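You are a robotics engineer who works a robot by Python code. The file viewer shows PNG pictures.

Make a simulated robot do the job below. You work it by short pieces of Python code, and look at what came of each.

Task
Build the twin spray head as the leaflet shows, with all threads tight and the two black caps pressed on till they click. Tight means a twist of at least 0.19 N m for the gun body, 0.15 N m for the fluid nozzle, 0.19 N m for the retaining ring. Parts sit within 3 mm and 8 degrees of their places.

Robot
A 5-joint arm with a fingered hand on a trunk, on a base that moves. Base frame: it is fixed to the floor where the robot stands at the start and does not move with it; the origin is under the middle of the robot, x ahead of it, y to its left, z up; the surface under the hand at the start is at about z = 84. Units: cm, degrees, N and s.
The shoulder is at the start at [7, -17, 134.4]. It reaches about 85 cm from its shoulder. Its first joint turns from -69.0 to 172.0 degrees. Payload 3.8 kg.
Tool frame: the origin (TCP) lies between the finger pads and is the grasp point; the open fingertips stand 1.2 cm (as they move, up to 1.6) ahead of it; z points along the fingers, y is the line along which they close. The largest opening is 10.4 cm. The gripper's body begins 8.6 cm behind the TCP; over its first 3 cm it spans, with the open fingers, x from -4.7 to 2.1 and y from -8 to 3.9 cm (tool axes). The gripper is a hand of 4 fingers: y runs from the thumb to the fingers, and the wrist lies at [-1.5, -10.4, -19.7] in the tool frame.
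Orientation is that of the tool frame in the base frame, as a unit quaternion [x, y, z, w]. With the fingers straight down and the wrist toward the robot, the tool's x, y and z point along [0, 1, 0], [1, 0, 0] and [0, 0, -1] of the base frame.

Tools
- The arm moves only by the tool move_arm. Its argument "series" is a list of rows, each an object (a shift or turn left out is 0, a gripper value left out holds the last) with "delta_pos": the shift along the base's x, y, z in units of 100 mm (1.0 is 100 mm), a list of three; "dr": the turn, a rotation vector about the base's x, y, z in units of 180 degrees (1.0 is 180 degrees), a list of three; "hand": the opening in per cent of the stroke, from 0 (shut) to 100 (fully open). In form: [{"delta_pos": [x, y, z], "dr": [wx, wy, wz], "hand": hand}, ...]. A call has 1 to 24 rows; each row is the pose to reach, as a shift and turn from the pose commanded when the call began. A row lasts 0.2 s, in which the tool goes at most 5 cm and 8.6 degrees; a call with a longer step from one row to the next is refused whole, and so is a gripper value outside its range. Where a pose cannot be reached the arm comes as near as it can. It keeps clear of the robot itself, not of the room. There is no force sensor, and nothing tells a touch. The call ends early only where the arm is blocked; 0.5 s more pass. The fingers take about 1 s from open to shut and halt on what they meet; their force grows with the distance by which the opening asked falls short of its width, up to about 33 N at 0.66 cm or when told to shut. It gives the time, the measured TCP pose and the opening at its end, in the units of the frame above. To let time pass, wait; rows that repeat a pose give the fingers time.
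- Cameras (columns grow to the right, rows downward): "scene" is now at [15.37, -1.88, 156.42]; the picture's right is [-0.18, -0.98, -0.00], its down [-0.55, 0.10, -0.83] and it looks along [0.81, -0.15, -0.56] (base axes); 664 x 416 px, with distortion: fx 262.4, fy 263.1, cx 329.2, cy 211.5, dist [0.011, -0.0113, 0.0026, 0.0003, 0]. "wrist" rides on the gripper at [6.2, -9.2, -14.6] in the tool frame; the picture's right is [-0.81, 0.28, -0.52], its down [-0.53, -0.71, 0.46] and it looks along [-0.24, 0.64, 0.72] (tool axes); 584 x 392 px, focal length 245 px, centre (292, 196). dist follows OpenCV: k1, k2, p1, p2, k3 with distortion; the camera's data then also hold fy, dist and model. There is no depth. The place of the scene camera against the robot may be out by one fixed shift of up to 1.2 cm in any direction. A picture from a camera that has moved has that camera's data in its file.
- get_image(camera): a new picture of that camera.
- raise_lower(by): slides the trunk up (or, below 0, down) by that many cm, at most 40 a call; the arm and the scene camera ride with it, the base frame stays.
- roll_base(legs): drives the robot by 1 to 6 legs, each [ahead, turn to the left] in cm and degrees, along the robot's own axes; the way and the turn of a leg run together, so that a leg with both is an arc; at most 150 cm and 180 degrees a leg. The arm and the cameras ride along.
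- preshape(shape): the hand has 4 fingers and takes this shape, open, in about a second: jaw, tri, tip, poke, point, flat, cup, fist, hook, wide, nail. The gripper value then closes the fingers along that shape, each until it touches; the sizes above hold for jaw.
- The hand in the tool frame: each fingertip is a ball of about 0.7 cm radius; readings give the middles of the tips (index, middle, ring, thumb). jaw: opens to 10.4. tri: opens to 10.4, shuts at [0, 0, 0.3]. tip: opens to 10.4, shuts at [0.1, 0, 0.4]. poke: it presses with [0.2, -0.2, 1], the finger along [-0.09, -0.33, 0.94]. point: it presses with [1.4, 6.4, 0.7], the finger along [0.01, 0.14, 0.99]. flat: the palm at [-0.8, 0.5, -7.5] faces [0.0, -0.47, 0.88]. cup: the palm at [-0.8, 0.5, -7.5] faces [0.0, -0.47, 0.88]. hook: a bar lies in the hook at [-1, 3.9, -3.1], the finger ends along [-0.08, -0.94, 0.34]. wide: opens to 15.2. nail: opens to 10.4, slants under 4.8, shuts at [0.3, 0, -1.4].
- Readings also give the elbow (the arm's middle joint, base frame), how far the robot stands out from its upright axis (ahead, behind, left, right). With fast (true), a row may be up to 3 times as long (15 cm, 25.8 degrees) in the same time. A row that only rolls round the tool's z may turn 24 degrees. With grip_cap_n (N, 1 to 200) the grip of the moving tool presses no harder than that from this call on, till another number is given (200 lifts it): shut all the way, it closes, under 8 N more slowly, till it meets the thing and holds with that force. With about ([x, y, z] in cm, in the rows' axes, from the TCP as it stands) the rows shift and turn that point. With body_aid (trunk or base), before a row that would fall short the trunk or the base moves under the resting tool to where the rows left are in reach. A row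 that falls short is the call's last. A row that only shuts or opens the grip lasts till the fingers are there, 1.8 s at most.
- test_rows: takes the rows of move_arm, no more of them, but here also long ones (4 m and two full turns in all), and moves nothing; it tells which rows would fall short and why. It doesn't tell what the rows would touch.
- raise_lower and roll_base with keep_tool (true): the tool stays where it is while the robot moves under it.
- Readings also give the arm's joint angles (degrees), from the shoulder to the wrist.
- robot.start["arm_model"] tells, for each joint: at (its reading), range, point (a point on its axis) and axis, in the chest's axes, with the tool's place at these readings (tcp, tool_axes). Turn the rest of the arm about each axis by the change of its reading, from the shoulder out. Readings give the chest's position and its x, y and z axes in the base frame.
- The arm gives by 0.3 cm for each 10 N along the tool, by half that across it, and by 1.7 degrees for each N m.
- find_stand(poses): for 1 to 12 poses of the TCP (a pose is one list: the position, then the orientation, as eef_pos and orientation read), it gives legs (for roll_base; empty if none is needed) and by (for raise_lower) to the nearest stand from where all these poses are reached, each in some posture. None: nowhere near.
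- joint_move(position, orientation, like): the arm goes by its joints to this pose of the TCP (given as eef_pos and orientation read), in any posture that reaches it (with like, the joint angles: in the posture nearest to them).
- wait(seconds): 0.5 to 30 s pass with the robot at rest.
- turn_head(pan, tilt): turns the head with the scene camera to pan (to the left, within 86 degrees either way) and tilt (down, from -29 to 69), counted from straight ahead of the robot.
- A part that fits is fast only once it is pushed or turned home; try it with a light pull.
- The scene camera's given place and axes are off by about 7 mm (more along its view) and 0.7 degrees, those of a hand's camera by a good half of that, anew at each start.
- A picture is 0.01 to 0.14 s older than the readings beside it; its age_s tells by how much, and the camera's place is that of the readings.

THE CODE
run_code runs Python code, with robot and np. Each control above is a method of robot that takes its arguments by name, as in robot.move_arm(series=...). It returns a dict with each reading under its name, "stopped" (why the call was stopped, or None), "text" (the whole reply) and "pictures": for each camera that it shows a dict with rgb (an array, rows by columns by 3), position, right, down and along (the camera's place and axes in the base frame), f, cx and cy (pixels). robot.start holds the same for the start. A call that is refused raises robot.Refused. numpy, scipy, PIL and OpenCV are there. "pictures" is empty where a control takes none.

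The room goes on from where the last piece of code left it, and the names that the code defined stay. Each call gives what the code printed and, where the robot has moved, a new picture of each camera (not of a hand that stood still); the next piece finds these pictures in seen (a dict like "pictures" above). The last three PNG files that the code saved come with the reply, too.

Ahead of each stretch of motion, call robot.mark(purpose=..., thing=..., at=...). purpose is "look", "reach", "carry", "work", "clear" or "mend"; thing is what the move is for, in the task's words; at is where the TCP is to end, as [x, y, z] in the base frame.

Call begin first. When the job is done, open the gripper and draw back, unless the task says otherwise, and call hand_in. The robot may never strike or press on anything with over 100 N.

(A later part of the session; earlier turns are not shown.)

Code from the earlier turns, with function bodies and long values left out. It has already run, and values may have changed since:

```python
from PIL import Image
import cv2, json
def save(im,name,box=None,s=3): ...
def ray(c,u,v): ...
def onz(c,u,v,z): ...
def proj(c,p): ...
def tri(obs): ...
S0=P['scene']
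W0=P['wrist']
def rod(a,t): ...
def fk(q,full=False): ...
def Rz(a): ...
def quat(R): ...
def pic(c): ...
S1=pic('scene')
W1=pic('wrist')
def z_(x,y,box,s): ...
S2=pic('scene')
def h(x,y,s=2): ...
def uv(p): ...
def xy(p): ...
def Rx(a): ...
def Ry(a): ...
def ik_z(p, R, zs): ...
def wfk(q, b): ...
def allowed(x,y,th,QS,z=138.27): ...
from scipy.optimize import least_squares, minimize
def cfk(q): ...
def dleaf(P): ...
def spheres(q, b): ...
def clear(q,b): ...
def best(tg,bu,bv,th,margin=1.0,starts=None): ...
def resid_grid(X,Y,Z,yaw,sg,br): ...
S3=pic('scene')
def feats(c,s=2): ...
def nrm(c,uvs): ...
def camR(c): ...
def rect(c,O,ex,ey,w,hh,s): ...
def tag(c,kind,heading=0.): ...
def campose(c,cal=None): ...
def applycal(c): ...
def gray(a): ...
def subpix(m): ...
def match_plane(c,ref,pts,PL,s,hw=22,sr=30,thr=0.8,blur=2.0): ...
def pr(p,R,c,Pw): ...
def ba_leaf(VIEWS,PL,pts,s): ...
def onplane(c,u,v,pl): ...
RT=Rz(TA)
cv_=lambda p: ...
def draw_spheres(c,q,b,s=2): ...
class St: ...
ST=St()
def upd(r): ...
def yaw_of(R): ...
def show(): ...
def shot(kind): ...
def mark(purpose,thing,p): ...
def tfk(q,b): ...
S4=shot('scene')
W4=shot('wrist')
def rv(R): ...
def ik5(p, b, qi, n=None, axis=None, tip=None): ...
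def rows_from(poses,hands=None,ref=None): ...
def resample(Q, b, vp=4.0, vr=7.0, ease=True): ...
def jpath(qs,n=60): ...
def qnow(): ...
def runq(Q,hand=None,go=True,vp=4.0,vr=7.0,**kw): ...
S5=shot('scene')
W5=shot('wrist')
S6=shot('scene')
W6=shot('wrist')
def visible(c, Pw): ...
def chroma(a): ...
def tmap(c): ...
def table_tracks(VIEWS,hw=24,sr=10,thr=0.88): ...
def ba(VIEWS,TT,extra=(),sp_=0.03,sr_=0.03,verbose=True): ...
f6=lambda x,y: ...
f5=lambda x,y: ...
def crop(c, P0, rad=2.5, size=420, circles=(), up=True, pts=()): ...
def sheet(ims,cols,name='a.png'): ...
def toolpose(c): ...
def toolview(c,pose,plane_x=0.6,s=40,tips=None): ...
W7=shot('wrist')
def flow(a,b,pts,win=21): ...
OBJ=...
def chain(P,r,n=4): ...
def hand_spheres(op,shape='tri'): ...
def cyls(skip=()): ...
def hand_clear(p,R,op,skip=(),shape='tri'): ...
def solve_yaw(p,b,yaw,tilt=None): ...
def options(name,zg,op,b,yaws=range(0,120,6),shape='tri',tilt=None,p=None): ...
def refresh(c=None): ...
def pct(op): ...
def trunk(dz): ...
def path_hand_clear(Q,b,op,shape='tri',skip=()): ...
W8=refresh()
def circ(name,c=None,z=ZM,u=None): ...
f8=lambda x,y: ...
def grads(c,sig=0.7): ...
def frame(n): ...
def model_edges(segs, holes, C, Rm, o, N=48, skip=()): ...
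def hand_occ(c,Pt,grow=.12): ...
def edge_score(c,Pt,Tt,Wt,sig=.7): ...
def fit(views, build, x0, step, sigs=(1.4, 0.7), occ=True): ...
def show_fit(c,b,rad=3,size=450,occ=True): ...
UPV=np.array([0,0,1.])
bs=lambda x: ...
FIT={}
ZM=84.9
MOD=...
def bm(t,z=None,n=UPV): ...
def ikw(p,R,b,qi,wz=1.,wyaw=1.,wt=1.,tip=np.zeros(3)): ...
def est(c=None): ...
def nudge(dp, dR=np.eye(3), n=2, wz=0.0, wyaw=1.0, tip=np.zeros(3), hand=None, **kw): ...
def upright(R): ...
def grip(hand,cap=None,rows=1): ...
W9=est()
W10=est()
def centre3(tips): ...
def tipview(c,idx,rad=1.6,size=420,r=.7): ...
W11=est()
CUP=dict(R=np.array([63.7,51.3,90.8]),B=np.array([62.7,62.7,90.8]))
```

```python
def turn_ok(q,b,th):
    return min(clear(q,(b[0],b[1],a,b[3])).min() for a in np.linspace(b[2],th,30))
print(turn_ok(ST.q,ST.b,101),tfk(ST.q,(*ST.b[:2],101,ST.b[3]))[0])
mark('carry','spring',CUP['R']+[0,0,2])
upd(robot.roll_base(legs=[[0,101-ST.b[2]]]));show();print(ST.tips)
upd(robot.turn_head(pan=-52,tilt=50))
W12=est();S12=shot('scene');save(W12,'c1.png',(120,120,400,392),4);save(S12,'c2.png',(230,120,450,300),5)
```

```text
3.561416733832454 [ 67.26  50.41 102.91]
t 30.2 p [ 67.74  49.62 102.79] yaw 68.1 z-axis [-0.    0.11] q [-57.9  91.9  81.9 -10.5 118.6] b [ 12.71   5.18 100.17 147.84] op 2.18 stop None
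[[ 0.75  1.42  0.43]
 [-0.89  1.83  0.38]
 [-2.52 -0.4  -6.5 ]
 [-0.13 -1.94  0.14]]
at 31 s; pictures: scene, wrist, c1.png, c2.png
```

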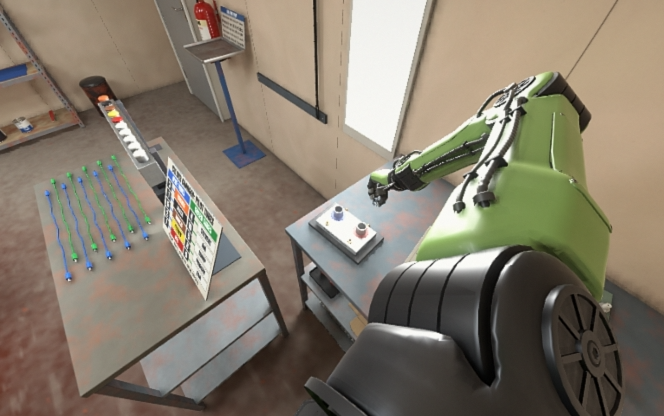

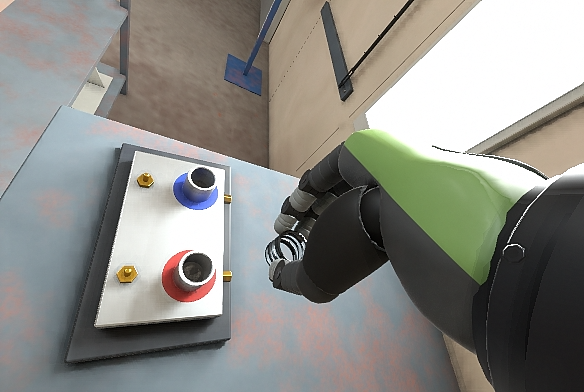

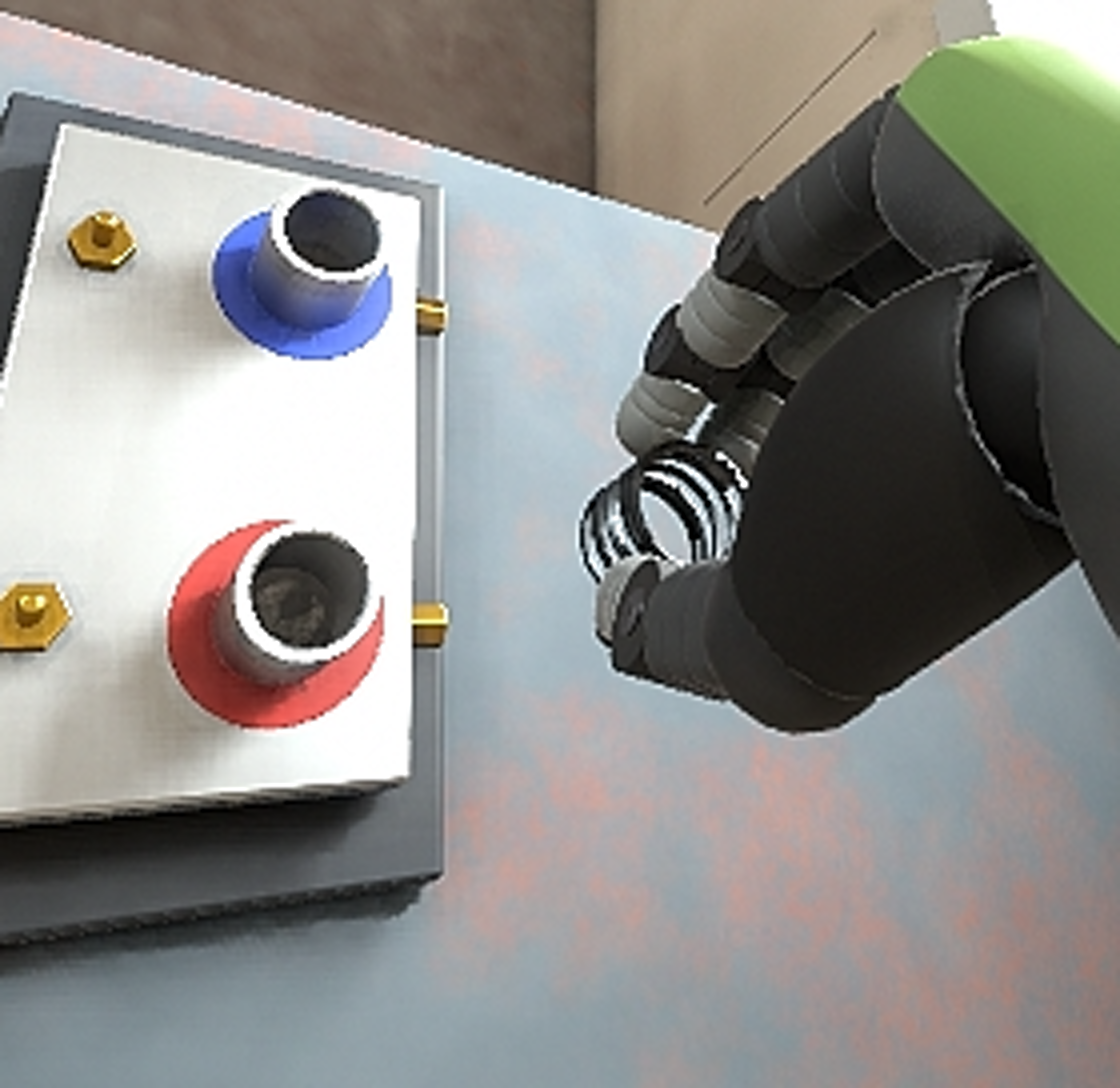

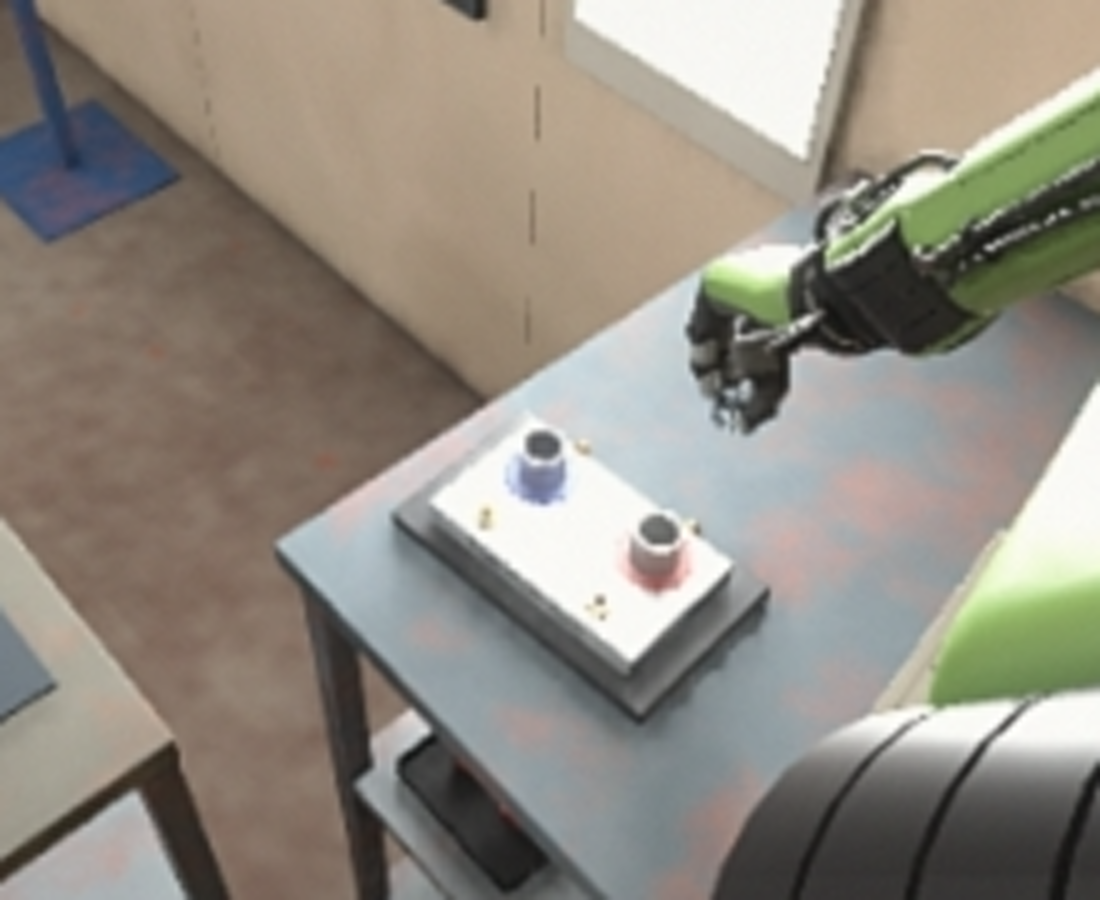

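```python
bc=lambda x:([(0,.02,x[6],x[6]),(.02,x[3],x[4],x[4])],[(x[3],x[5])],np.array(x[:3]),UPV)
ims=[]
for k in 'RB':
    x,s=fit([W12,W4,W1] if k=='R' else [W12,W4],bc,[*CUP[k][:2],87.4,3.3,1.8,1.45,2.9],.08);print(k,x,s);FIT[k]=x;CUP[k]=np.array([x[0],x[1],x[2]+x[3]])
    ims+=[show_fit(c,bc(x),3.6,400) for c in (W12,W4)]
sheet(ims,4,'c1.png')
g=CUP['R']+[0,0,1.5]
s,R=solve_yaw(g,ST.b,90);zt,qg=s[0];print(zt,qg,clear(qg,(*ST.b[:3],zt)).min())
Q=jpath([qnow(),qg]);runq(Q);show()
W13=est();sheet([show_fit(W13,bc(FIT[k]),3.6,500) for k in 'RB'],2,'c2.png')
```

```text
R [63.75 50.66 87.78  3.4   1.45  1.45  2.86] 1.4927179989234707
B [62.85 61.51 87.88  3.38  1.43  1.43  2.84] 1.6422218547878271
136.96573256611288 [-53.44  90.05  81.77   2.16  98.17] 3.581672378689438
t 32.9 p [ 63.72  50.61 103.58] yaw 90.1 z-axis [ 0.04 -0.22] q [-53.6  90.3  81.5   2.6  98.2] b [ 12.7    5.17 100.14 147.89] op 2.23 stop None
at 33 s; pictures: scene, wrist, c1.png, c2.png
```

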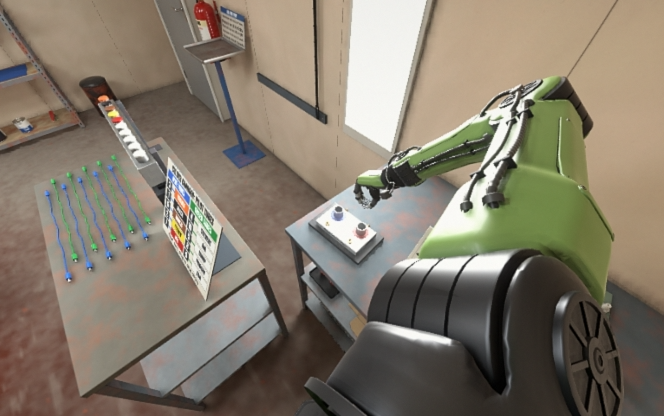

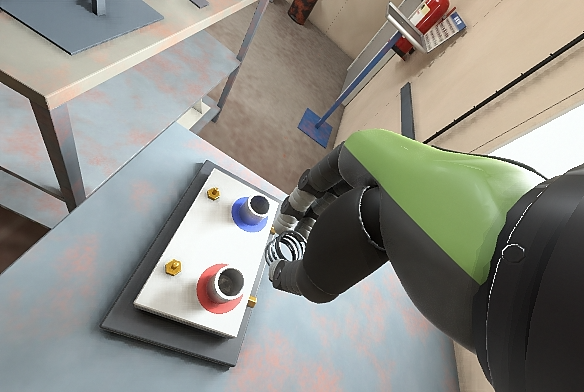

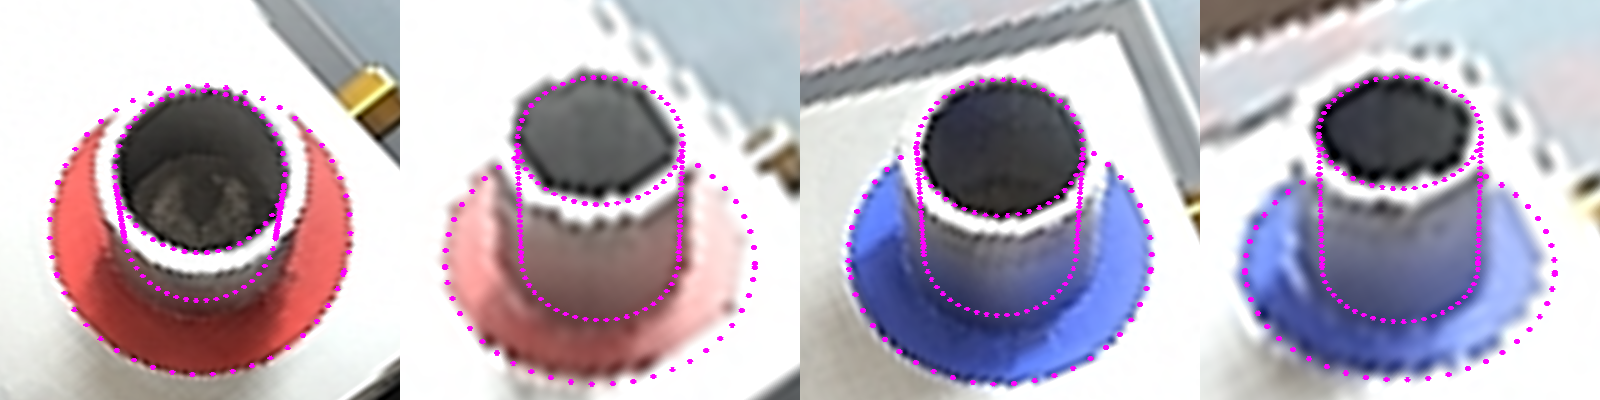

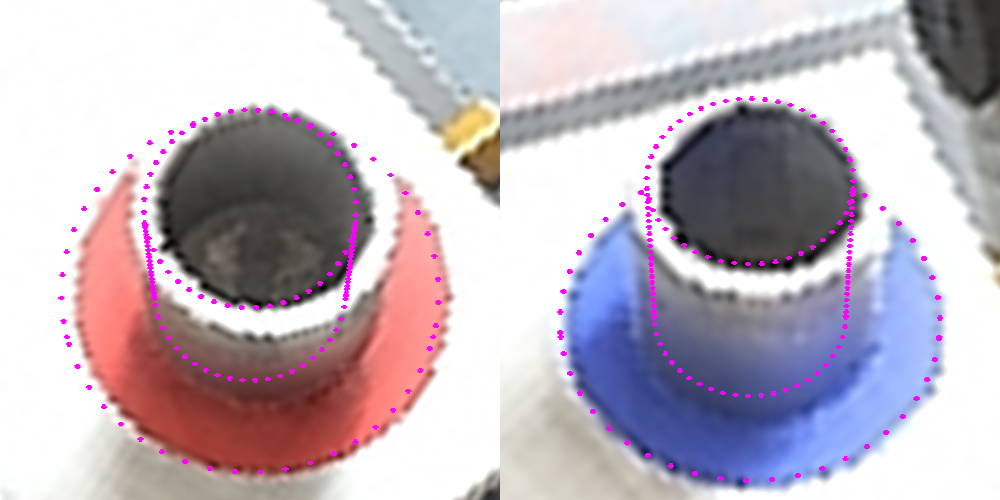

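```python
trunk(-8.2);show();W14=est();S14=shot('scene')
def circle_obs(c,C,r,segs=(),z0=None,minfrac=.45,rfree=True):
    C=np.array(C,float);o=uv(c['position']);t=np.linspace(0,2*np.pi,64,endpoint=False);cs=np.c_[np.cos(t),np.sin(t),0*t];tg=np.c_[-np.sin(t),np.cos(t),0*t]
    if (xy(C)-c['position'])@c['along']<5: return None
    Pt=C+cs*r;u=proj(c,Pt@RT.T);m=(u[:,0]>4)&(u[:,0]<579)&(u[:,1]>4)&(u[:,1]<387)&~hand_occ(c,Pt,.3)
    d=o-Pt;d/=np.linalg.norm(d,axis=1)[:,None];Q=Pt[:,None]+d[:,None]*np.arange(.15,14,.15)[None,:,None]
    for (cu,cv,a,b,rr) in segs: m&=~((Q[...,2]>a)&(Q[...,2]<b)&(np.hypot(Q[...,0]-cu,Q[...,1]-cv)<rr)).any(1)
    if m.mean()<minfrac: return None
    x=np.zeros(3)
    for sig in (1.3,.7):
        f=lambda y:-edge_score(c,C+[y[0],y[1],0]+cs[m]*(r+y[2]),tg[m],np.ones(m.sum()),sig)+(y[2]/(.15 if rfree else .01))**2*.05
        oo=minimize(f,x,method='Nelder-Mead',options=dict(initial_simplex=np.vstack([x,x+np.diag([.1,.1,.03])*sig]),xatol=2e-3,fatol=1e-4));x=oo.x
    return proj(c,xy(C+[x[0],x[1],0])),x,-oo.fun
LM={}
for k in 'RB':
    oc=[(*CUP[k][:2],87.8,CUP[k][2],1.9)]
    LM['cup'+k]=(CUP[k],1.46,[]);LM['disc'+k]=(np.r_[CUP[k][:2],87.8],2.86,oc)
for k,(z,r) in dict(diaA=(.56,.7),washA=(.4,.67),washB=(.4,.67),pistA=(2.85,.69),bodyB=(8.5,.28),capA=(1.9,.91),acA=(3.35,.49),ringR=(2.4,1.49),diaB=(.56,.7),bodyR=(6.42,1.77)).items():
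    C,N=cyls([k]);LM[k]=(np.r_[OBJ[k][1:3],ZM+z],r,C+[0,0,0,0,.15])
def lm_tracks(views,names):
    EX=[];nm=[]
    for k in names:
        C,r,oc=LM[k];t=[]
        for c in views:
            if np.linalg.norm(uv(c['position'])-C)>(55 if k[:3]!='cup' else 60): continue
            o=circle_obs(c,C,r,oc)
            if o and o[2]>1.25 and np.hypot(*o[1][:2])<.45: t.append((c,*o[0]))
        if len(t)>1: EX.append(t);nm.append(k)
    return EX,nm
EXA,NA=lm_tracks([W1,W4,W12,W13,W14],['cupR','cupB','discR','discB'])
EXM,NM=lm_tracks([W5,W6,W7,W8,W9,W11],[k for k in LM if k[:3] not in('cup','dis')])
print([(k,len(t)) for k,t in zip(NA+NM,EXA+EXM)])
VIEWS=[S0,S1,S2,S3,W0,W1,S4,W4,S5,W5,S6,W6,W7,W8,W9,W11,W12,W13,W14]
TT=table_tracks(VIEWS);print(len(TT),[sum(j in t for t in TT) for j in range(len(VIEWS))])
x,Xe,re=ba(VIEWS,TT,EXA+EXM,.05,.07)
for k,p in zip(NA+NM,Xe): print(k,uv(p))
print(re.T)
```

```text
t 34.4 p [63.73 50.66 95.4 ] yaw 90.1 z-axis [ 0.04 -0.22] q [-53.6  90.4  81.4   2.6  98.4] b [ 12.66   5.15 100.14 139.69] op 2.22 stop None
[('cupR', 4), ('cupB', 4), ('discR', 4), ('discB', 3), ('diaA', 5), ('washA', 6), ('washB', 4), ('pistA', 5), ('bodyB', 6), ('capA', 5), ('acA', 6), ('ringR', 3), ('diaB', 3), ('bodyR', 3)]
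118 [63, 79, 83, 73, 5, 2, 55, 13, 90, 83, 77, 27, 27, 27, 0, 47, 12, 10, 4]
wrist [ 0.34 -0.15  0.34  0.18 -0.05  0.17] [0.11 0.11 0.16 0.05 0.05 0.05]
scene [-0.16  0.37  2.3  -0.38  0.14 -0.81  0.04 -0.19  0.07] [0.05 0.07 0.1  0.04 0.04 0.05 0.05 0.05 0.2 ]
planes [ 0.28 -0.03 -0.03 84.09] 0.21268418739656084
med res [np.float64(0.024), np.float64(0.054), np.float64(0.08)]
[[ 0.02  0.02 -0.08  0.02  0.03 -0.  ]
 [ 0.03  0.06 -0.03  0.    0.02  0.01]
 [ 0.06  0.   -0.03  0.   -0.04 -0.02]
 [-0.03 -0.04 -0.08  0.04 -0.02 -0.02]
 [-0.04 -0.02  0.04  0.02  0.02 -0.04]
 [-0.01  0.05 -0.01 -0.07  0.06  0.  ]
 [ 0.01 -0.02 -0.02 -0.01  0.03  0.03]
 [ 0.   -0.02 -0.03  0.04 -0.01  0.02]
 [ 0.01 -0.04 -0.02 -0.01  0.03  0.01]
 [-0.02 -0.05 -0.01  0.02  0.02  0.01]
 [-0.05 -0.01  0.26 -0.01 -0.02  0.01]
 [ 0.04  0.05  0.07  0.02  0.02 -0.07]
 [-0.03 -0.03 -0.03 -0.02  0.01  0.03]
 [ 0.05 -0.02 -0.01 -0.03 -0.   -0.  ]
 [ 0.02  0.02 -0.11  0.01  0.05  0.04]
 [-0.06 -0.03  0.06  0.03 -0.02  0.01]
 [ 0.03  0.01 -0.03  0.04 -0.    0.04]
 [-0.04  0.04  0.05  0.03 -0.03 -0.09]
 [ 0.02  0.03  0.03  0.03 -0.05  0.06]]
cupR [64.   50.8  90.96]
cupB [63.12 61.84 90.79]
discR [63.98 50.8  87.5 ]
discB [63.06 61.76 87.55]
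diaA [79.53 14.07 85.45]
washA [82.33 -3.88 85.27]
washB [93.47 11.46 85.27]
pistA [ 92.32 -14.52  87.79]
bodyB [84.32  7.11 93.34]
capA [95.04 16.53 86.57]
acA [83.4  -8.56 88.2 ]
ringR [92.61 -7.24 87.1 ]
diaB [93.39  0.39 84.93]
bodyR [ 85.9  -17.86  90.58]
[[ 0.32  0.1  -0.11 -0.06  0.1   0.01 -0.02  0.01  0.18  0.03 -0.16  0.11  0.05  0.05 -0.06 -0.02 -0.07  0.09 -0.02 -0.01 -0.13 -0.1  -0.04  0.07
  -0.05  0.09  0.04 -0.04 -0.05  0.06 -0.18  0.25  0.16  0.21 -0.49 -0.08  0.34 -0.04 -0.06 -0.01  0.02 -0.13 -0.   -0.17 -0.16  0.56  0.13 -0.08
  -0.14 -0.02 -0.12  0.2   0.08 -0.01 -0.05  0.18 -0.07 -0.07 -0.02  0.01  0.  ]
 [ 0.1   0.08 -0.39  0.1   0.25 -0.03 -0.09 -0.03  0.21  0.16 -0.44  0.07  0.05  0.01 -0.06 -0.22  0.08 -0.04  0.09 -0.05  0.07 -0.1   0.12 -0.28
  -0.06  0.29 -0.03  0.04 -0.07  0.07  0.28 -0.18 -0.1   0.17  0.13 -0.02 -0.12 -0.08  0.1   0.03  0.   -0.73 -0.04 -0.04  0.53 -0.12 -0.24 -0.06
   0.18 -0.13 -0.31  0.57  0.05 -0.08  0.04  0.09 -0.08  0.01 -0.04 -0.09  0.11]]
at 34 s; pictures: scene, wrist
```

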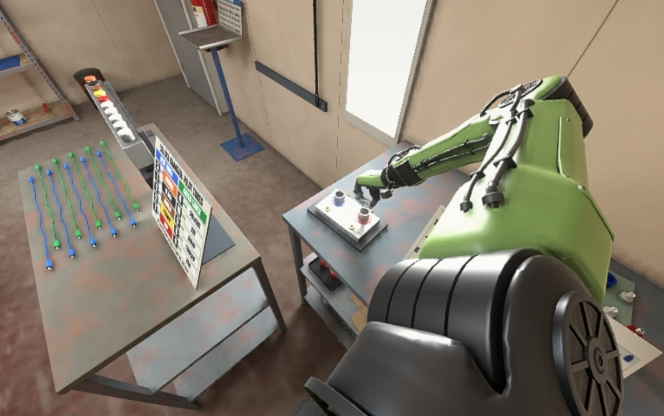

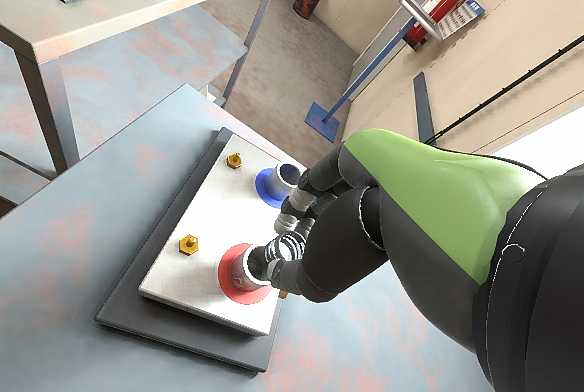

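```python
ZM=84.87
CUP=dict(R=np.array([63.99,50.8,90.9]),B=np.array([63.08,61.78,90.9]))
W10['dp']=W9['dp'].copy();applycal(W10)
SPR=([(0,2.1,1.36,1.36)],[(2.1,1.1),(0,1.1)])
x,s=fit([W10],lambda x:(*SPR,np.array([x[0],x[1],ZM]),UPV),[83.6,.8],.1);p,R=toolpose(W10);hb=R.T@(np.r_[x,ZM]-p);print(hb,s)
def inhand(c,model,zb,tilt=True):
    p,R=toolpose(c)
    if tilt: return lambda x:(*model,p+R@np.array([x[0],x[1],zb]),R@np.array([x[2],x[3],-1.]))
    return lambda x:(*model,p+R@np.array([x[0],x[1],zb]),R@np.array([0,0,-1.]))
ims=[show_fit(W10,inhand(W10,SPR,hb[2],False)(hb),2.6,450)]
for c in (W12,W13,W14):
    ims.append(show_fit(c,inhand(c,SPR,hb[2],False)(hb),2.6,450))
    print(fit([c],inhand(c,SPR,hb[2],False),hb[:2],.05),fit([c],inhand(c,SPR,hb[2]),[*hb[:2],0,0],[.05,.05,.03,.03]))
sheet(ims,4,'c1.png')
p,R=toolpose(W14);print(p,p+R@hb)
```

```text
[-0.34  0.04  1.97] 1.0940089843902898
(array([-0.41,  0.13]), np.float64(1.6031095174006276)) (array([-0.46,  0.08,  0.07, -0.04]), np.float64(1.6693298143986104))
(array([-0.37,  0.15]), np.float64(1.4496685690996705)) (array([-0.44,  0.13,  0.07, -0.04]), np.float64(1.6816763329361568))
(array([-0.41,  0.17]), np.float64(1.359534124382675)) (array([-0.43,  0.26,  0.07, -0.1 ]), np.float64(1.559136973311089))
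[63.88 50.78 95.35] [64.22 50.81 93.38]
at 34 s; pictures: c1.png
```

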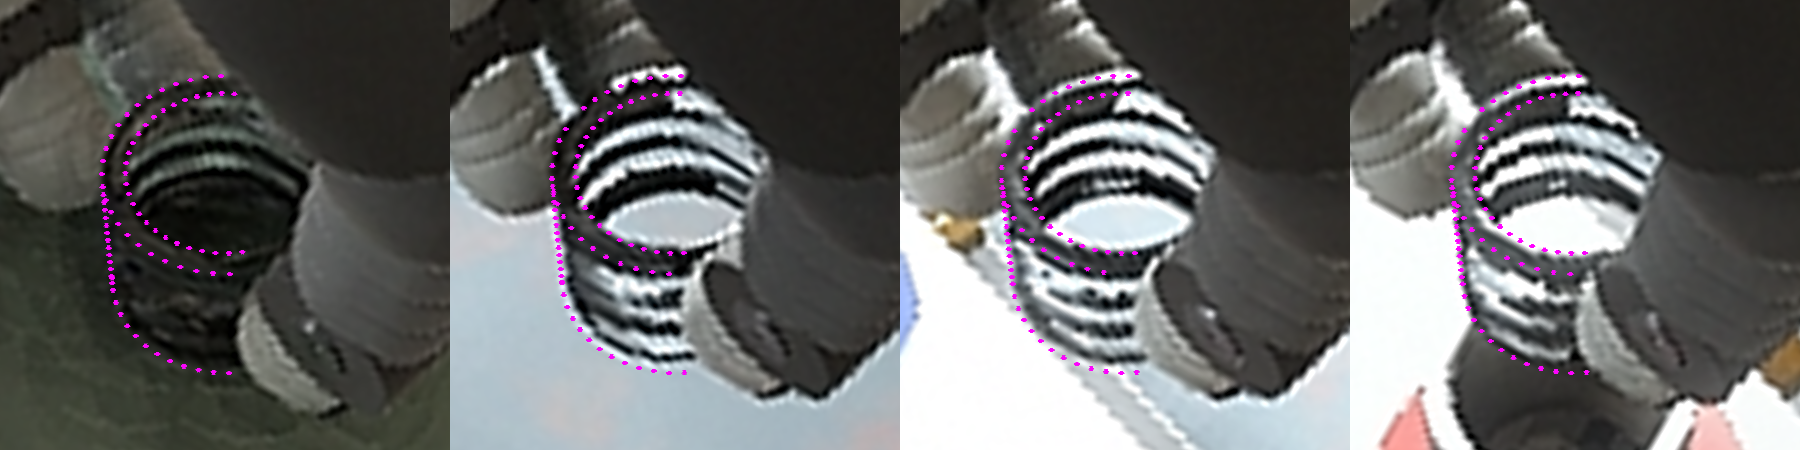

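```python
hb=np.array([-.42,.12,1.97]);est(W14)
e=CUP['R']-(ST.pe+ST.Re@hb);d,_=nudge([e[0],e[1],0]);print(e,d)
trunk(e[2]-d[2]+.3);show()
def locate(c,names,prior=(.05,.07)):
    # refine this picture's pose from known landmarks
    c.pop('dp',None);applycal(c);obs=[]
    for k in names:
        C,r,oc=LM[k];o=circle_obs(c,C,r,oc,minfrac=.3)
        if o and o[2]>1.1 and np.hypot(*o[1][:2])<.5: obs.append((k,xy(C),o[0]))
    def f(x):
        c['dp']=x;applycal(c);return np.r_[np.concatenate([(proj(c,C)-u)/.2 for _,C,u in obs]+[[]]),x[:3]/prior[0],x[3:]/prior[1]]
    o=least_squares(f,np.zeros(6),loss='soft_l1',diff_step=None,x_scale=.05);f(o.x);return [k for k,_,_ in obs],o.x,o.fun[:-6]*.2
for k in 'RB':
    oc=[(*CUP[k][:2],87.5,CUP[k][2],1.9)]
    LM['cup'+k]=(CUP[k],1.47,[]);LM['disc'+k]=(np.r_[CUP[k][:2],87.52],2.86,oc)
W15=shot('wrist');print(locate(W15,['discR','discB','cupB']));est(W15);print(ST.pe,ST.pe+ST.Re@hb-CUP['R'])
cupm=lambda k:([(0,3.38,1.78,1.78)],[(3.38,1.47)],CUP[k]-[0,0,3.38],UPV)
sheet([show_fit(W15,cupm('R'),4,700),show_fit(W15,inhand(W15,SPR,hb[2],False)(hb),3,700)],2,'c1.png')
```

```text
[-0.31 -0.09 -2.48] [-0.31 -0.09 -0.13]
t 35.9 p [63.32 50.68 93.21] yaw 90.1 z-axis [ 0.02 -0.11] q [-53.6  90.3  82.1   2.   98.3] b [ 12.59   5.08 100.14 137.56] op 2.16 stop None
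(['discR', 'discB', 'cupB'], array([-0.05,  0.  , -0.04, -0.02,  0.03,  0.01]), array([-0.04, -0.03,  0.08,  0.35, -0.13, -0.14]))
[63.51 50.63 93.25] [-0.06 -0.06  0.37]
at 36 s; pictures: scene, wrist, c1.png
```

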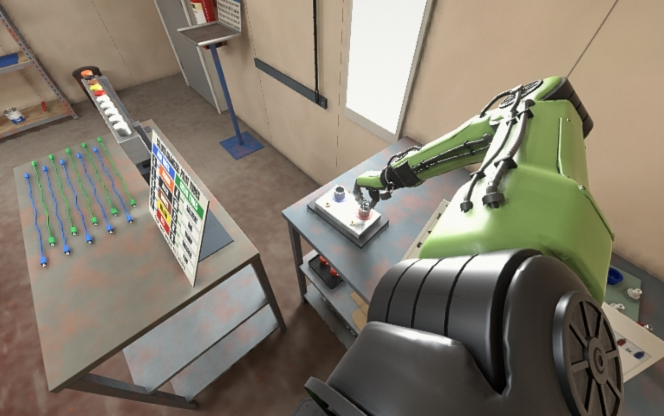

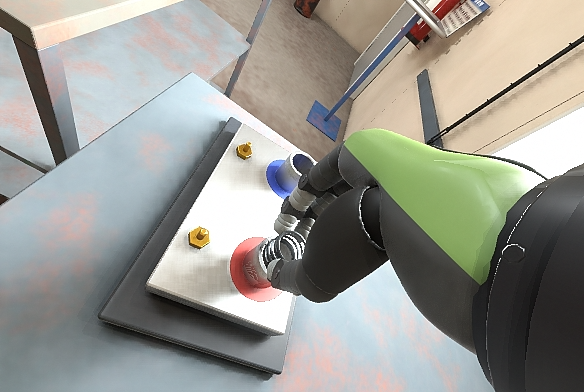

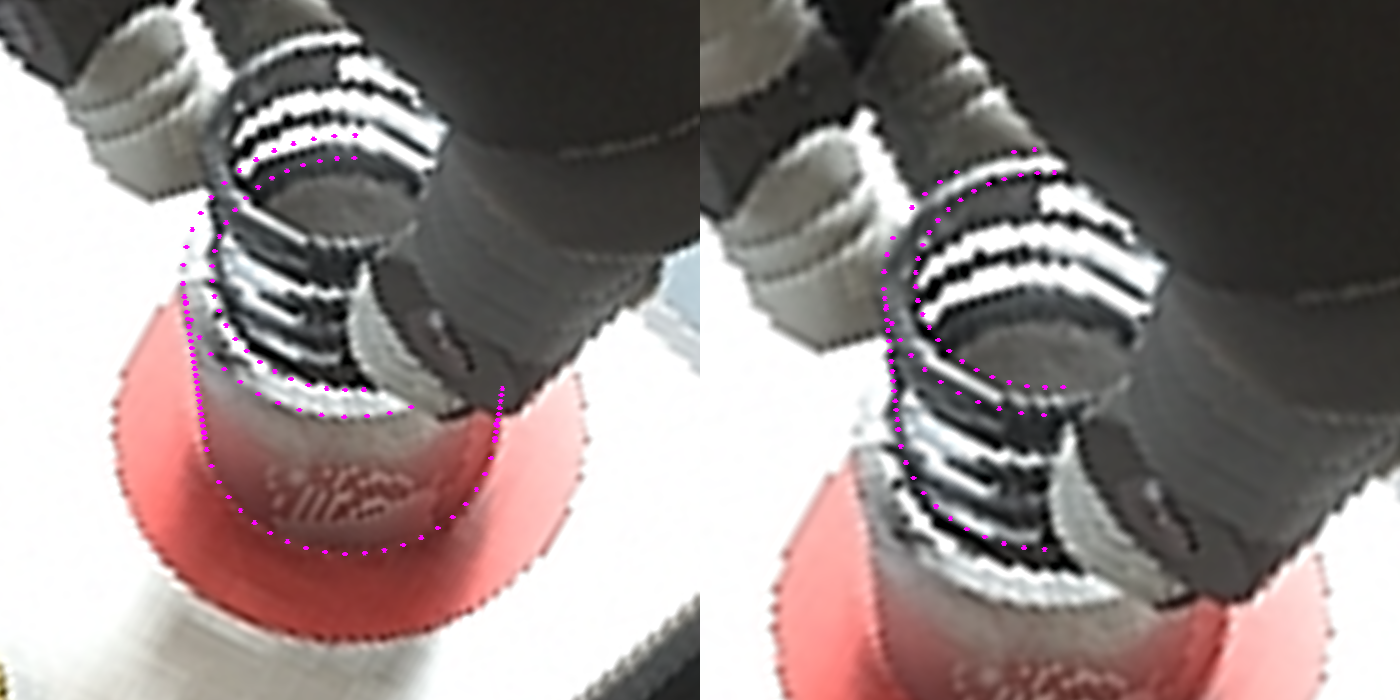

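```python
d,_=nudge([.05,.05,0],n=1);print(d)
trunk(-1.07-d[2]);show();print(ST.tips)
W16=shot('wrist');print(locate(W16,['discR','discB','cupB']));est(W16);print(ST.pe,ST.pe+ST.Re@hb-CUP['R'])
sheet([show_fit(W16,inhand(W16,SPR,hb[2],False)(hb),3.5,700)],1,'c1.png')
```

```text
[0.05 0.05 0.05]
t 37.4 p [63.57 50.68 92.1 ] yaw 90.1 z-axis [ 0.04 -0.22] q [-53.6  90.4  81.9   2.2  98.4] b [ 12.67   5.16 100.15 136.46] op 2.07 stop None
[[ 0.91  1.4   0.4 ]
 [-0.89  1.83  0.38]
 [-2.52 -0.4  -6.5 ]
 [-0.13 -1.87  0.29]]
(['discR', 'discB', 'cupB'], array([ 0.01,  0.01, -0.04, -0.03,  0.01, -0.  ]), array([ 0.04, -0.12, -0.07,  0.3 ,  0.01, -0.01]))
[63.59 50.65 92.22] [ 0.02 -0.03 -0.65]
at 37 s; pictures: scene, wrist, c1.png
```

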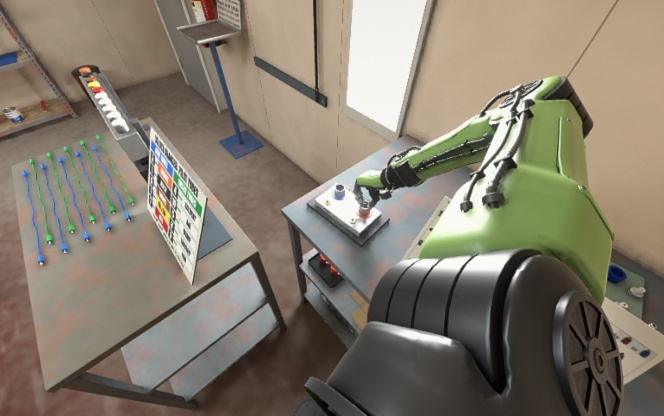

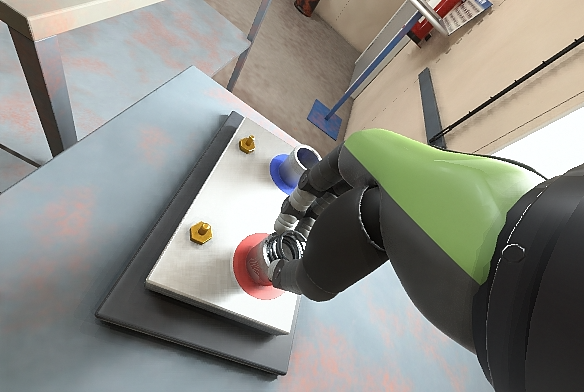

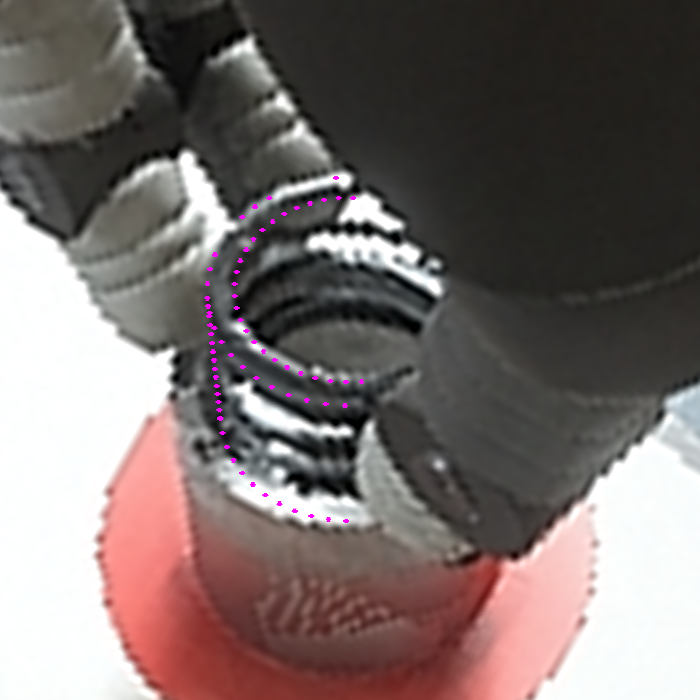

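```python
mark('clear','spring',ST.p+[0,0,11])
grip(pct(3.6));print(ST.tips,ST.op)
trunk(147.8-ST.b[3]);show()
W17=shot('wrist');print(locate(W17,['discR','discB','cupB','cupR']))
sheet([crop(W17,CUP['R']-[0,0,1],3,700)],1,'c1.png')
for th,bu,bv in ((45,16,5),(45,16,9),(50,15.5,3),(55,15,0),(50,15.5,8),(40,16.5,10)):
    print('base',bu,bv,th)
    for tl in (0,5,10):
        print(' tilt',tl);options('sprB',86.85,3.5,(bu,bv,th),yaws=range(6,50,6),tilt=(-tl,0))
```

```text
[[ 0.93  2.55  0.41]
 [-0.79  2.59  0.32]
 [-2.44 -0.71 -5.72]
 [ 0.02 -2.66  0.35]] 3.55
t 40.4 p [ 63.55  50.59 103.49] yaw 90.1 z-axis [-0.09 -0.13] q [-53.6  90.3  82.    2.1  98.3] b [ 12.69   5.22 100.14 147.66] op 3.64 stop None
(['discR', 'discB', 'cupB', 'cupR'], array([ 0.02, -0.2 ,  0.03, -0.03, -0.05, -0.02]), array([ 0.09,  0.1 ,  0.12, -0.01,  0.02, -0.36, -0.13,  0.15]))
base 16 5 45
 tilt 0
24 hand 0.3 ndlB [(115.2, [-63, 123, 54, 21, 140], 3.2)]
30 hand 0.2 ndlB [(112.5, [-60, 122, 52, 27, 134], 1.6)]
36 hand 0.2 ndlB [(86.5, [-58, 131, 4, 79, 139], -5.0), (109.6, [-57, 121, 49, 35, 129], -0.3)]
42 hand 0.4 ndlB [(89.0, [-55, 130, 13, 74, 132], -5.9), (105.6, [-54, 122, 44, 44, 124], -3.3)]
 tilt 5
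18 hand 0.7 ndlB [(117.1, [-62, 121, 62, 8, 144], 4.3)]
24 hand 0.5 ndlB [(114.7, [-58, 119, 60, 14, 136], 2.9)]
30 hand 0.5 ndlB [(112.2, [-54, 118, 58, 20, 130], 1.3)]
36 hand 0.5 ndlB [(109.5, [-52, 118, 55, 28, 125], -0.4)]
42 hand 0.7 ndlB [(105.9, [-49, 118, 50, 38, 121], -2.5)]
48 hand 0.3 ndlB [(90.1, [-47, 126, 26, 67, 124], -5.1), (100.0, [-47, 121, 42, 51, 118], -5.8)]
 tilt 10
12 hand 0.9 capB [(118.4, [-63, 121, 68, -5, 148], 4.4)]
18 hand 0.9 ndlB [(115.9, [-57, 118, 67, 1, 139], 3.2)]
24 hand 0.8 ndlB [(113.7, [-52, 116, 66, 7, 131], 2.0)]
30 hand 0.7 ndlB [(111.5, [-49, 114, 63, 15, 125], 0.9)]
36 hand 0.7 ndlB [(109.0, [-46, 114, 60, 23, 120], -0.4)]
42 hand 0.9 ndlB [(105.8, [-44, 115, 55, 32, 117], -1.9)]
48 hand 0.6 ndlB [(86.1, [-41, 126, 26, 67, 124], -5.3), (100.5, [-42, 117, 48, 45, 115], -3.4)]
base 16 9 45
 tilt 0
18 hand 0.5 ndlB [(117.3, [-65, 120, 53, 19, 143], 3.7)]
24 hand 0.3 ndlB [(115.0, [-62, 118, 51, 24, 136], 2.3)]
30 hand 0.2 ndlB [(112.4, [-59, 118, 49, 31, 130], 0.7)]
36 hand 0.2 ndlB [(88.4, [-57, 127, 5, 78, 135], -4.8), (109.4, [-56, 118, 45, 39, 125], -1.3)]
42 hand 0.4 ndlB [(91.7, [-54, 125, 15, 73, 128], -5.1), (105.1, [-54, 119, 39, 49, 121], -4.7)]
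 tilt 5
12 hand 0.8 capB [(119.1, [-65, 118, 60, 5, 147], 4.6)]
18 hand 0.7 ndlB [(116.9, [-60, 116, 59, 11, 138], 3.5)]
24 hand 0.5 ndlB [(114.8, [-56, 115, 58, 17, 131], 2.0)]
30 hand 0.5 ndlB [(112.5, [-53, 114, 55, 24, 126], 0.5)]
36 hand 0.5 ndlB [(109.8, [-51, 114, 51, 32, 121], -1.3)]
42 hand 0.7 ndlB [(87.1, [-49, 125, 13, 75, 128], -5.5), (106.1, [-49, 115, 46, 42, 117], -3.5)]
48 hand 0.3 ndlB [(95.2, [-47, 120, 29, 63, 118], -5.2), (97.6, [-47, 119, 33, 59, 117], -5.6)]
 tilt 10
12 hand 0.9 capB [(118.1, [-60, 115, 66, -2, 141], 3.5)]
18 hand 0.9 ndlB [(116.1, [-55, 112, 65, 4, 133], 2.3)]
24 hand 0.8 ndlB [(114.3, [-51, 111, 63, 11, 126], 1.1)]
30 hand 0.7 ndlB [(112.2, [-48, 110, 60, 19, 121], -0.3)]
36 hand 0.7 ndlB [(109.8, [-46, 110, 56, 27, 116], -2.0)]
42 hand 0.9 ndlB [(106.4, [-44, 111, 51, 37, 113], -3.9)]
48 hand 0.6 ndlB [(89.2, [-42, 121, 25, 67, 119], -5.0), (100.4, [-42, 114, 42, 50, 112], -5.6)]
base 15.5 3 50
 tilt 0
24 hand 0.3 ndlB [(117.2, [-64, 118, 53, 20, 140], 3.7)]
30 hand 0.2 ndlB [(114.9, [-61, 117, 51, 26, 133], 2.4)]
36 hand 0.2 ndlB [(112.5, [-58, 116, 48, 33, 128], 0.8)]
42 hand 0.4 ndlB [(88.8, [-57, 126, 6, 78, 132], -4.7), (109.5, [-56, 116, 44, 41, 123], -1.6)]
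48 hand 0.1 ndlB [(92.4, [-54, 124, 15, 73, 125], -5.2), (105.0, [-54, 117, 37, 51, 119], -5.2)]
 tilt 5
18 hand 0.7 ndlB [(118.9, [-63, 116, 60, 6, 143], 4.7)]
24 hand 0.5 ndlB [(116.9, [-59, 114, 59, 12, 135], 3.5)]
30 hand 0.5 ndlB [(114.9, [-55, 113, 57, 19, 129], 2.1)]
36 hand 0.5 ndlB [(112.7, [-53, 112, 54, 26, 123], 0.7)]
42 hand 0.7 ndlB [(109.9, [-50, 112, 50, 34, 118], -0.9)]
48 hand 0.3 ndlB [(87.8, [-49, 124, 13, 75, 125], -5.4), (106.1, [-49, 114, 44, 44, 115], -3.8)]
 tilt 10
12 hand 0.9 capB [(120.1, [-64, 116, 66, -6, 147], 4.8)]
18 hand 0.9 ndlB [(118.0, [-58, 112, 66, -1, 137], 3.6)]
24 hand 0.8 ndlB [(116.2, [-53, 110, 64, 6, 130], 2.6)]
30 hand 0.7 ndlB [(114.5, [-50, 109, 62, 13, 123], 1.7)]
36 hand 0.7 ndlB [(112.5, [-47, 108, 59, 21, 118], 0.6)]
42 hand 0.9 ndlB [(110.0, [-45, 108, 55, 29, 114], -0.6)]
48 hand 0.6 ndlB [(106.6, [-44, 110, 49, 39, 111], -2.1)]
base 15 0 55
 tilt 0
24 hand 0.3 ndlB [(118.7, [-66, 114, 52, 19, 141], 4.1)]
30 hand 0.2 ndlB [(116.7, [-62, 113, 50, 24, 134], 2.9)]
36 hand 0.2 ndlB [(114.6, [-59, 112, 47, 31, 128], 1.5)]
42 hand 0.4 ndlB [(112.0, [-57, 112, 43, 38, 123], -0.6)]
48 hand 0.1 ndlB [(91.8, [-56, 121, 8, 77, 127], -5.8), (108.5, [-55, 113, 38, 47, 118], -3.4)]
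 tilt 5
18 hand 0.7 ndlB [(120.4, [-65, 113, 59, 5, 144], 5.0)]
24 hand 0.5 ndlB [(118.6, [-60, 110, 58, 11, 136], 3.9)]
30 hand 0.5 ndlB [(116.9, [-57, 109, 56, 17, 129], 2.7)]
36 hand 0.5 ndlB [(115.0, [-54, 108, 53, 24, 123], 1.5)]
42 hand 0.7 ndlB [(112.7, [-52, 108, 49, 32, 118], 0.2)]
48 hand 0.3 ndlB [(87.5, [-51, 121, 6, 78, 127], -4.7), (109.6, [-50, 109, 44, 41, 114], -2.1)]
 tilt 10
12 hand 0.9 capB [(121.6, [-66, 113, 64, -7, 149], 5.1)]
18 hand 0.9 ndlB [(119.7, [-59, 109, 64, -2, 138], 4.0)]
24 hand 0.8 ndlB [(118.2, [-54, 106, 63, 4, 130], 3.2)]
30 hand 0.7 ndlB [(116.7, [-51, 104, 61, 11, 123], 2.4)]
36 hand 0.7 ndlB [(115.1, [-48, 104, 57, 18, 117], 1.5)]
42 hand 0.9 ndlB [(113.0, [-46, 104, 53, 27, 113], 0.5)]
48 hand 0.6 ndlB [(110.2, [-45, 105, 49, 36, 109], -0.8)]
base 15.5 8 50
 tilt 0
18 hand 0.5 ndlB [(118.9, [-66, 114, 51, 18, 142], 3.9)]
24 hand 0.3 ndlB [(117.0, [-62, 112, 49, 24, 134], 2.6)]
30 hand 0.2 ndlB [(114.8, [-59, 112, 47, 30, 128], 1.3)]
36 hand 0.2 ndlB [(112.3, [-57, 111, 43, 38, 123], -0.5)]
42 hand 0.4 ndlB [(91.9, [-56, 121, 7, 77, 127], -5.9), (109.0, [-55, 112, 38, 47, 119], -3.3)]
48 hand 0.1 ndlB [(98.2, [-54, 117, 21, 68, 118], -5.9), (102.0, [-54, 115, 27, 62, 117], -5.3)]
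 tilt 5
12 hand 0.8 capB [(120.7, [-65, 112, 58, 5, 145], 4.7)]
18 hand 0.7 ndlB [(118.9, [-61, 110, 57, 10, 136], 3.7)]
24 hand 0.5 ndlB [(117.2, [-57, 108, 55, 17, 129], 2.4)]
30 hand 0.5 ndlB [(115.3, [-54, 108, 53, 24, 123], 1.0)]
36 hand 0.5 ndlB [(113.0, [-52, 107, 49, 31, 118], -0.5)]
42 hand 0.7 ndlB [(87.5, [-51, 121, 5, 79, 127], -4.6), (110.1, [-50, 108, 44, 40, 114], -2.4)]
48 hand 0.3 ndlB [(91.7, [-49, 118, 15, 74, 120], -5.3), (105.5, [-49, 110, 37, 52, 112], -5.6)]
 tilt 10
12 hand 0.9 capB [(120.0, [-59, 108, 64, -2, 139], 3.6)]
18 hand 0.9 ndlB [(118.5, [-54, 106, 63, 4, 130], 2.5)]
24 hand 0.8 ndlB [(117.0, [-51, 104, 60, 10, 123], 1.5)]
30 hand 0.7 ndlB [(115.4, [-48, 103, 57, 18, 117], 0.2)]
36 hand 0.7 ndlB [(113.4, [-46, 103, 53, 26, 113], -1.2)]
42 hand 0.9 ndlB [(110.7, [-45, 104, 48, 35, 109], -2.9)]
48 hand 0.6 ndlB [(87.7, [-44, 118, 13, 75, 120], -5.5), (106.7, [-43, 106, 42, 46, 107], -4.7)]
base 16.5 10 40
 tilt 0
18 hand 0.5 ndlB [(115.2, [-65, 126, 54, 20, 144], 3.2)]
24 hand 0.3 ndlB [(112.4, [-61, 124, 53, 26, 138], 1.6)]
30 hand 0.2 ndlB [(86.2, [-59, 134, 4, 78, 142], -4.8), (109.3, [-57, 124, 50, 33, 132], -0.3)]
36 hand 0.2 ndlB [(88.5, [-55, 132, 14, 73, 135], -5.8), (105.2, [-55, 124, 45, 42, 128], -3.0)]
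 tilt 5
12 hand 0.8 capB [(117.4, [-65, 125, 61, 6, 148], 4.2)]
18 hand 0.7 ndlB [(114.6, [-60, 122, 61, 12, 140], 3.0)]
24 hand 0.5 ndlB [(111.9, [-56, 121, 59, 19, 134], 1.3)]
30 hand 0.5 ndlB [(109.0, [-52, 121, 56, 26, 128], -0.6)]
36 hand 0.5 ndlB [(105.4, [-50, 121, 51, 35, 124], -2.9)]
42 hand 0.7 ndlB [(89.3, [-47, 128, 26, 65, 127], -5.6), (99.3, [-47, 123, 43, 49, 122], -5.1)]
 tilt 10
12 hand 0.9 capB [(116.0, [-59, 121, 68, -1, 144], 3.2)]
18 hand 0.9 ndlB [(113.5, [-54, 119, 67, 5, 136], 1.8)]
24 hand 0.8 ndlB [(111.0, [-50, 118, 64, 12, 129], 0.4)]
30 hand 0.7 ndlB [(108.3, [-47, 117, 61, 21, 124], -1.4)]
36 hand 0.7 ndlB [(105.0, [-45, 117, 57, 30, 120], -3.4)]
42 hand 0.9 ndlB [(85.2, [-42, 128, 27, 65, 127], -4.9), (99.7, [-42, 119, 49, 42, 118], -4.8)]
at 40 s; pictures: scene, wrist, c1.png
```

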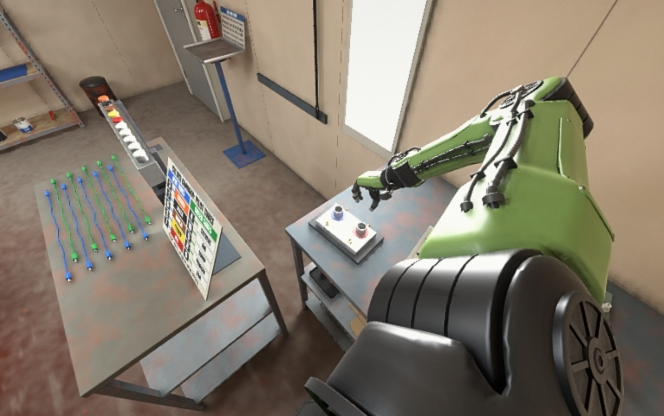

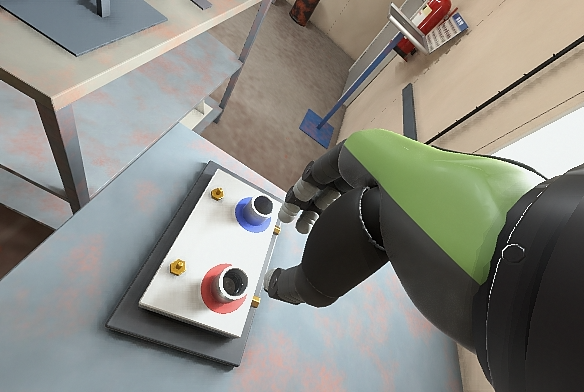

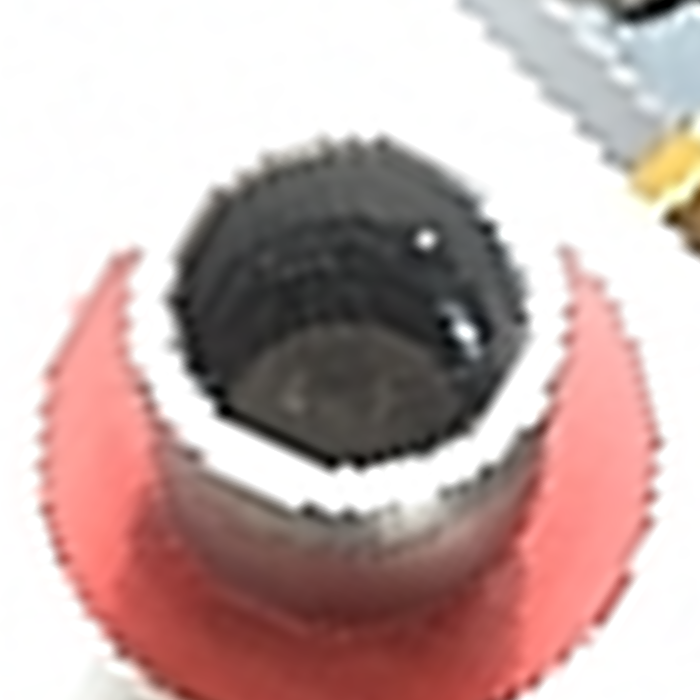

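```python
def draw_hand(c,pose,op,shape,box,s):
    a=cv2.resize(np.ascontiguousarray(c['rgb'][box[1]:box[3],box[0]:box[2]]),None,fx=s,fy=s,interpolation=cv2.INTER_CUBIC)
    for x,y,z,r in hand_spheres(op,shape)[:39]:
        p=xy(pose[0]+pose[1]@[x,y,z]);d=p-c['position'];d/=np.linalg.norm(d);F=frame(d);t=np.linspace(0,6.283,30)[:,None]
        Q=p+r*(np.cos(t)*F[:,0]+np.sin(t)*F[:,1]);cv2.polylines(a,[((proj(c,Q)-box[:2]+.5)*s).astype(np.int32)],True,(255,0,255),1)
    return a
Image.fromarray(draw_hand(W17,toolpose(W17),3.64,'tri',(250,120,420,320),5)).save('c1.png')
```

```text
at 40 s; pictures: c1.png
```

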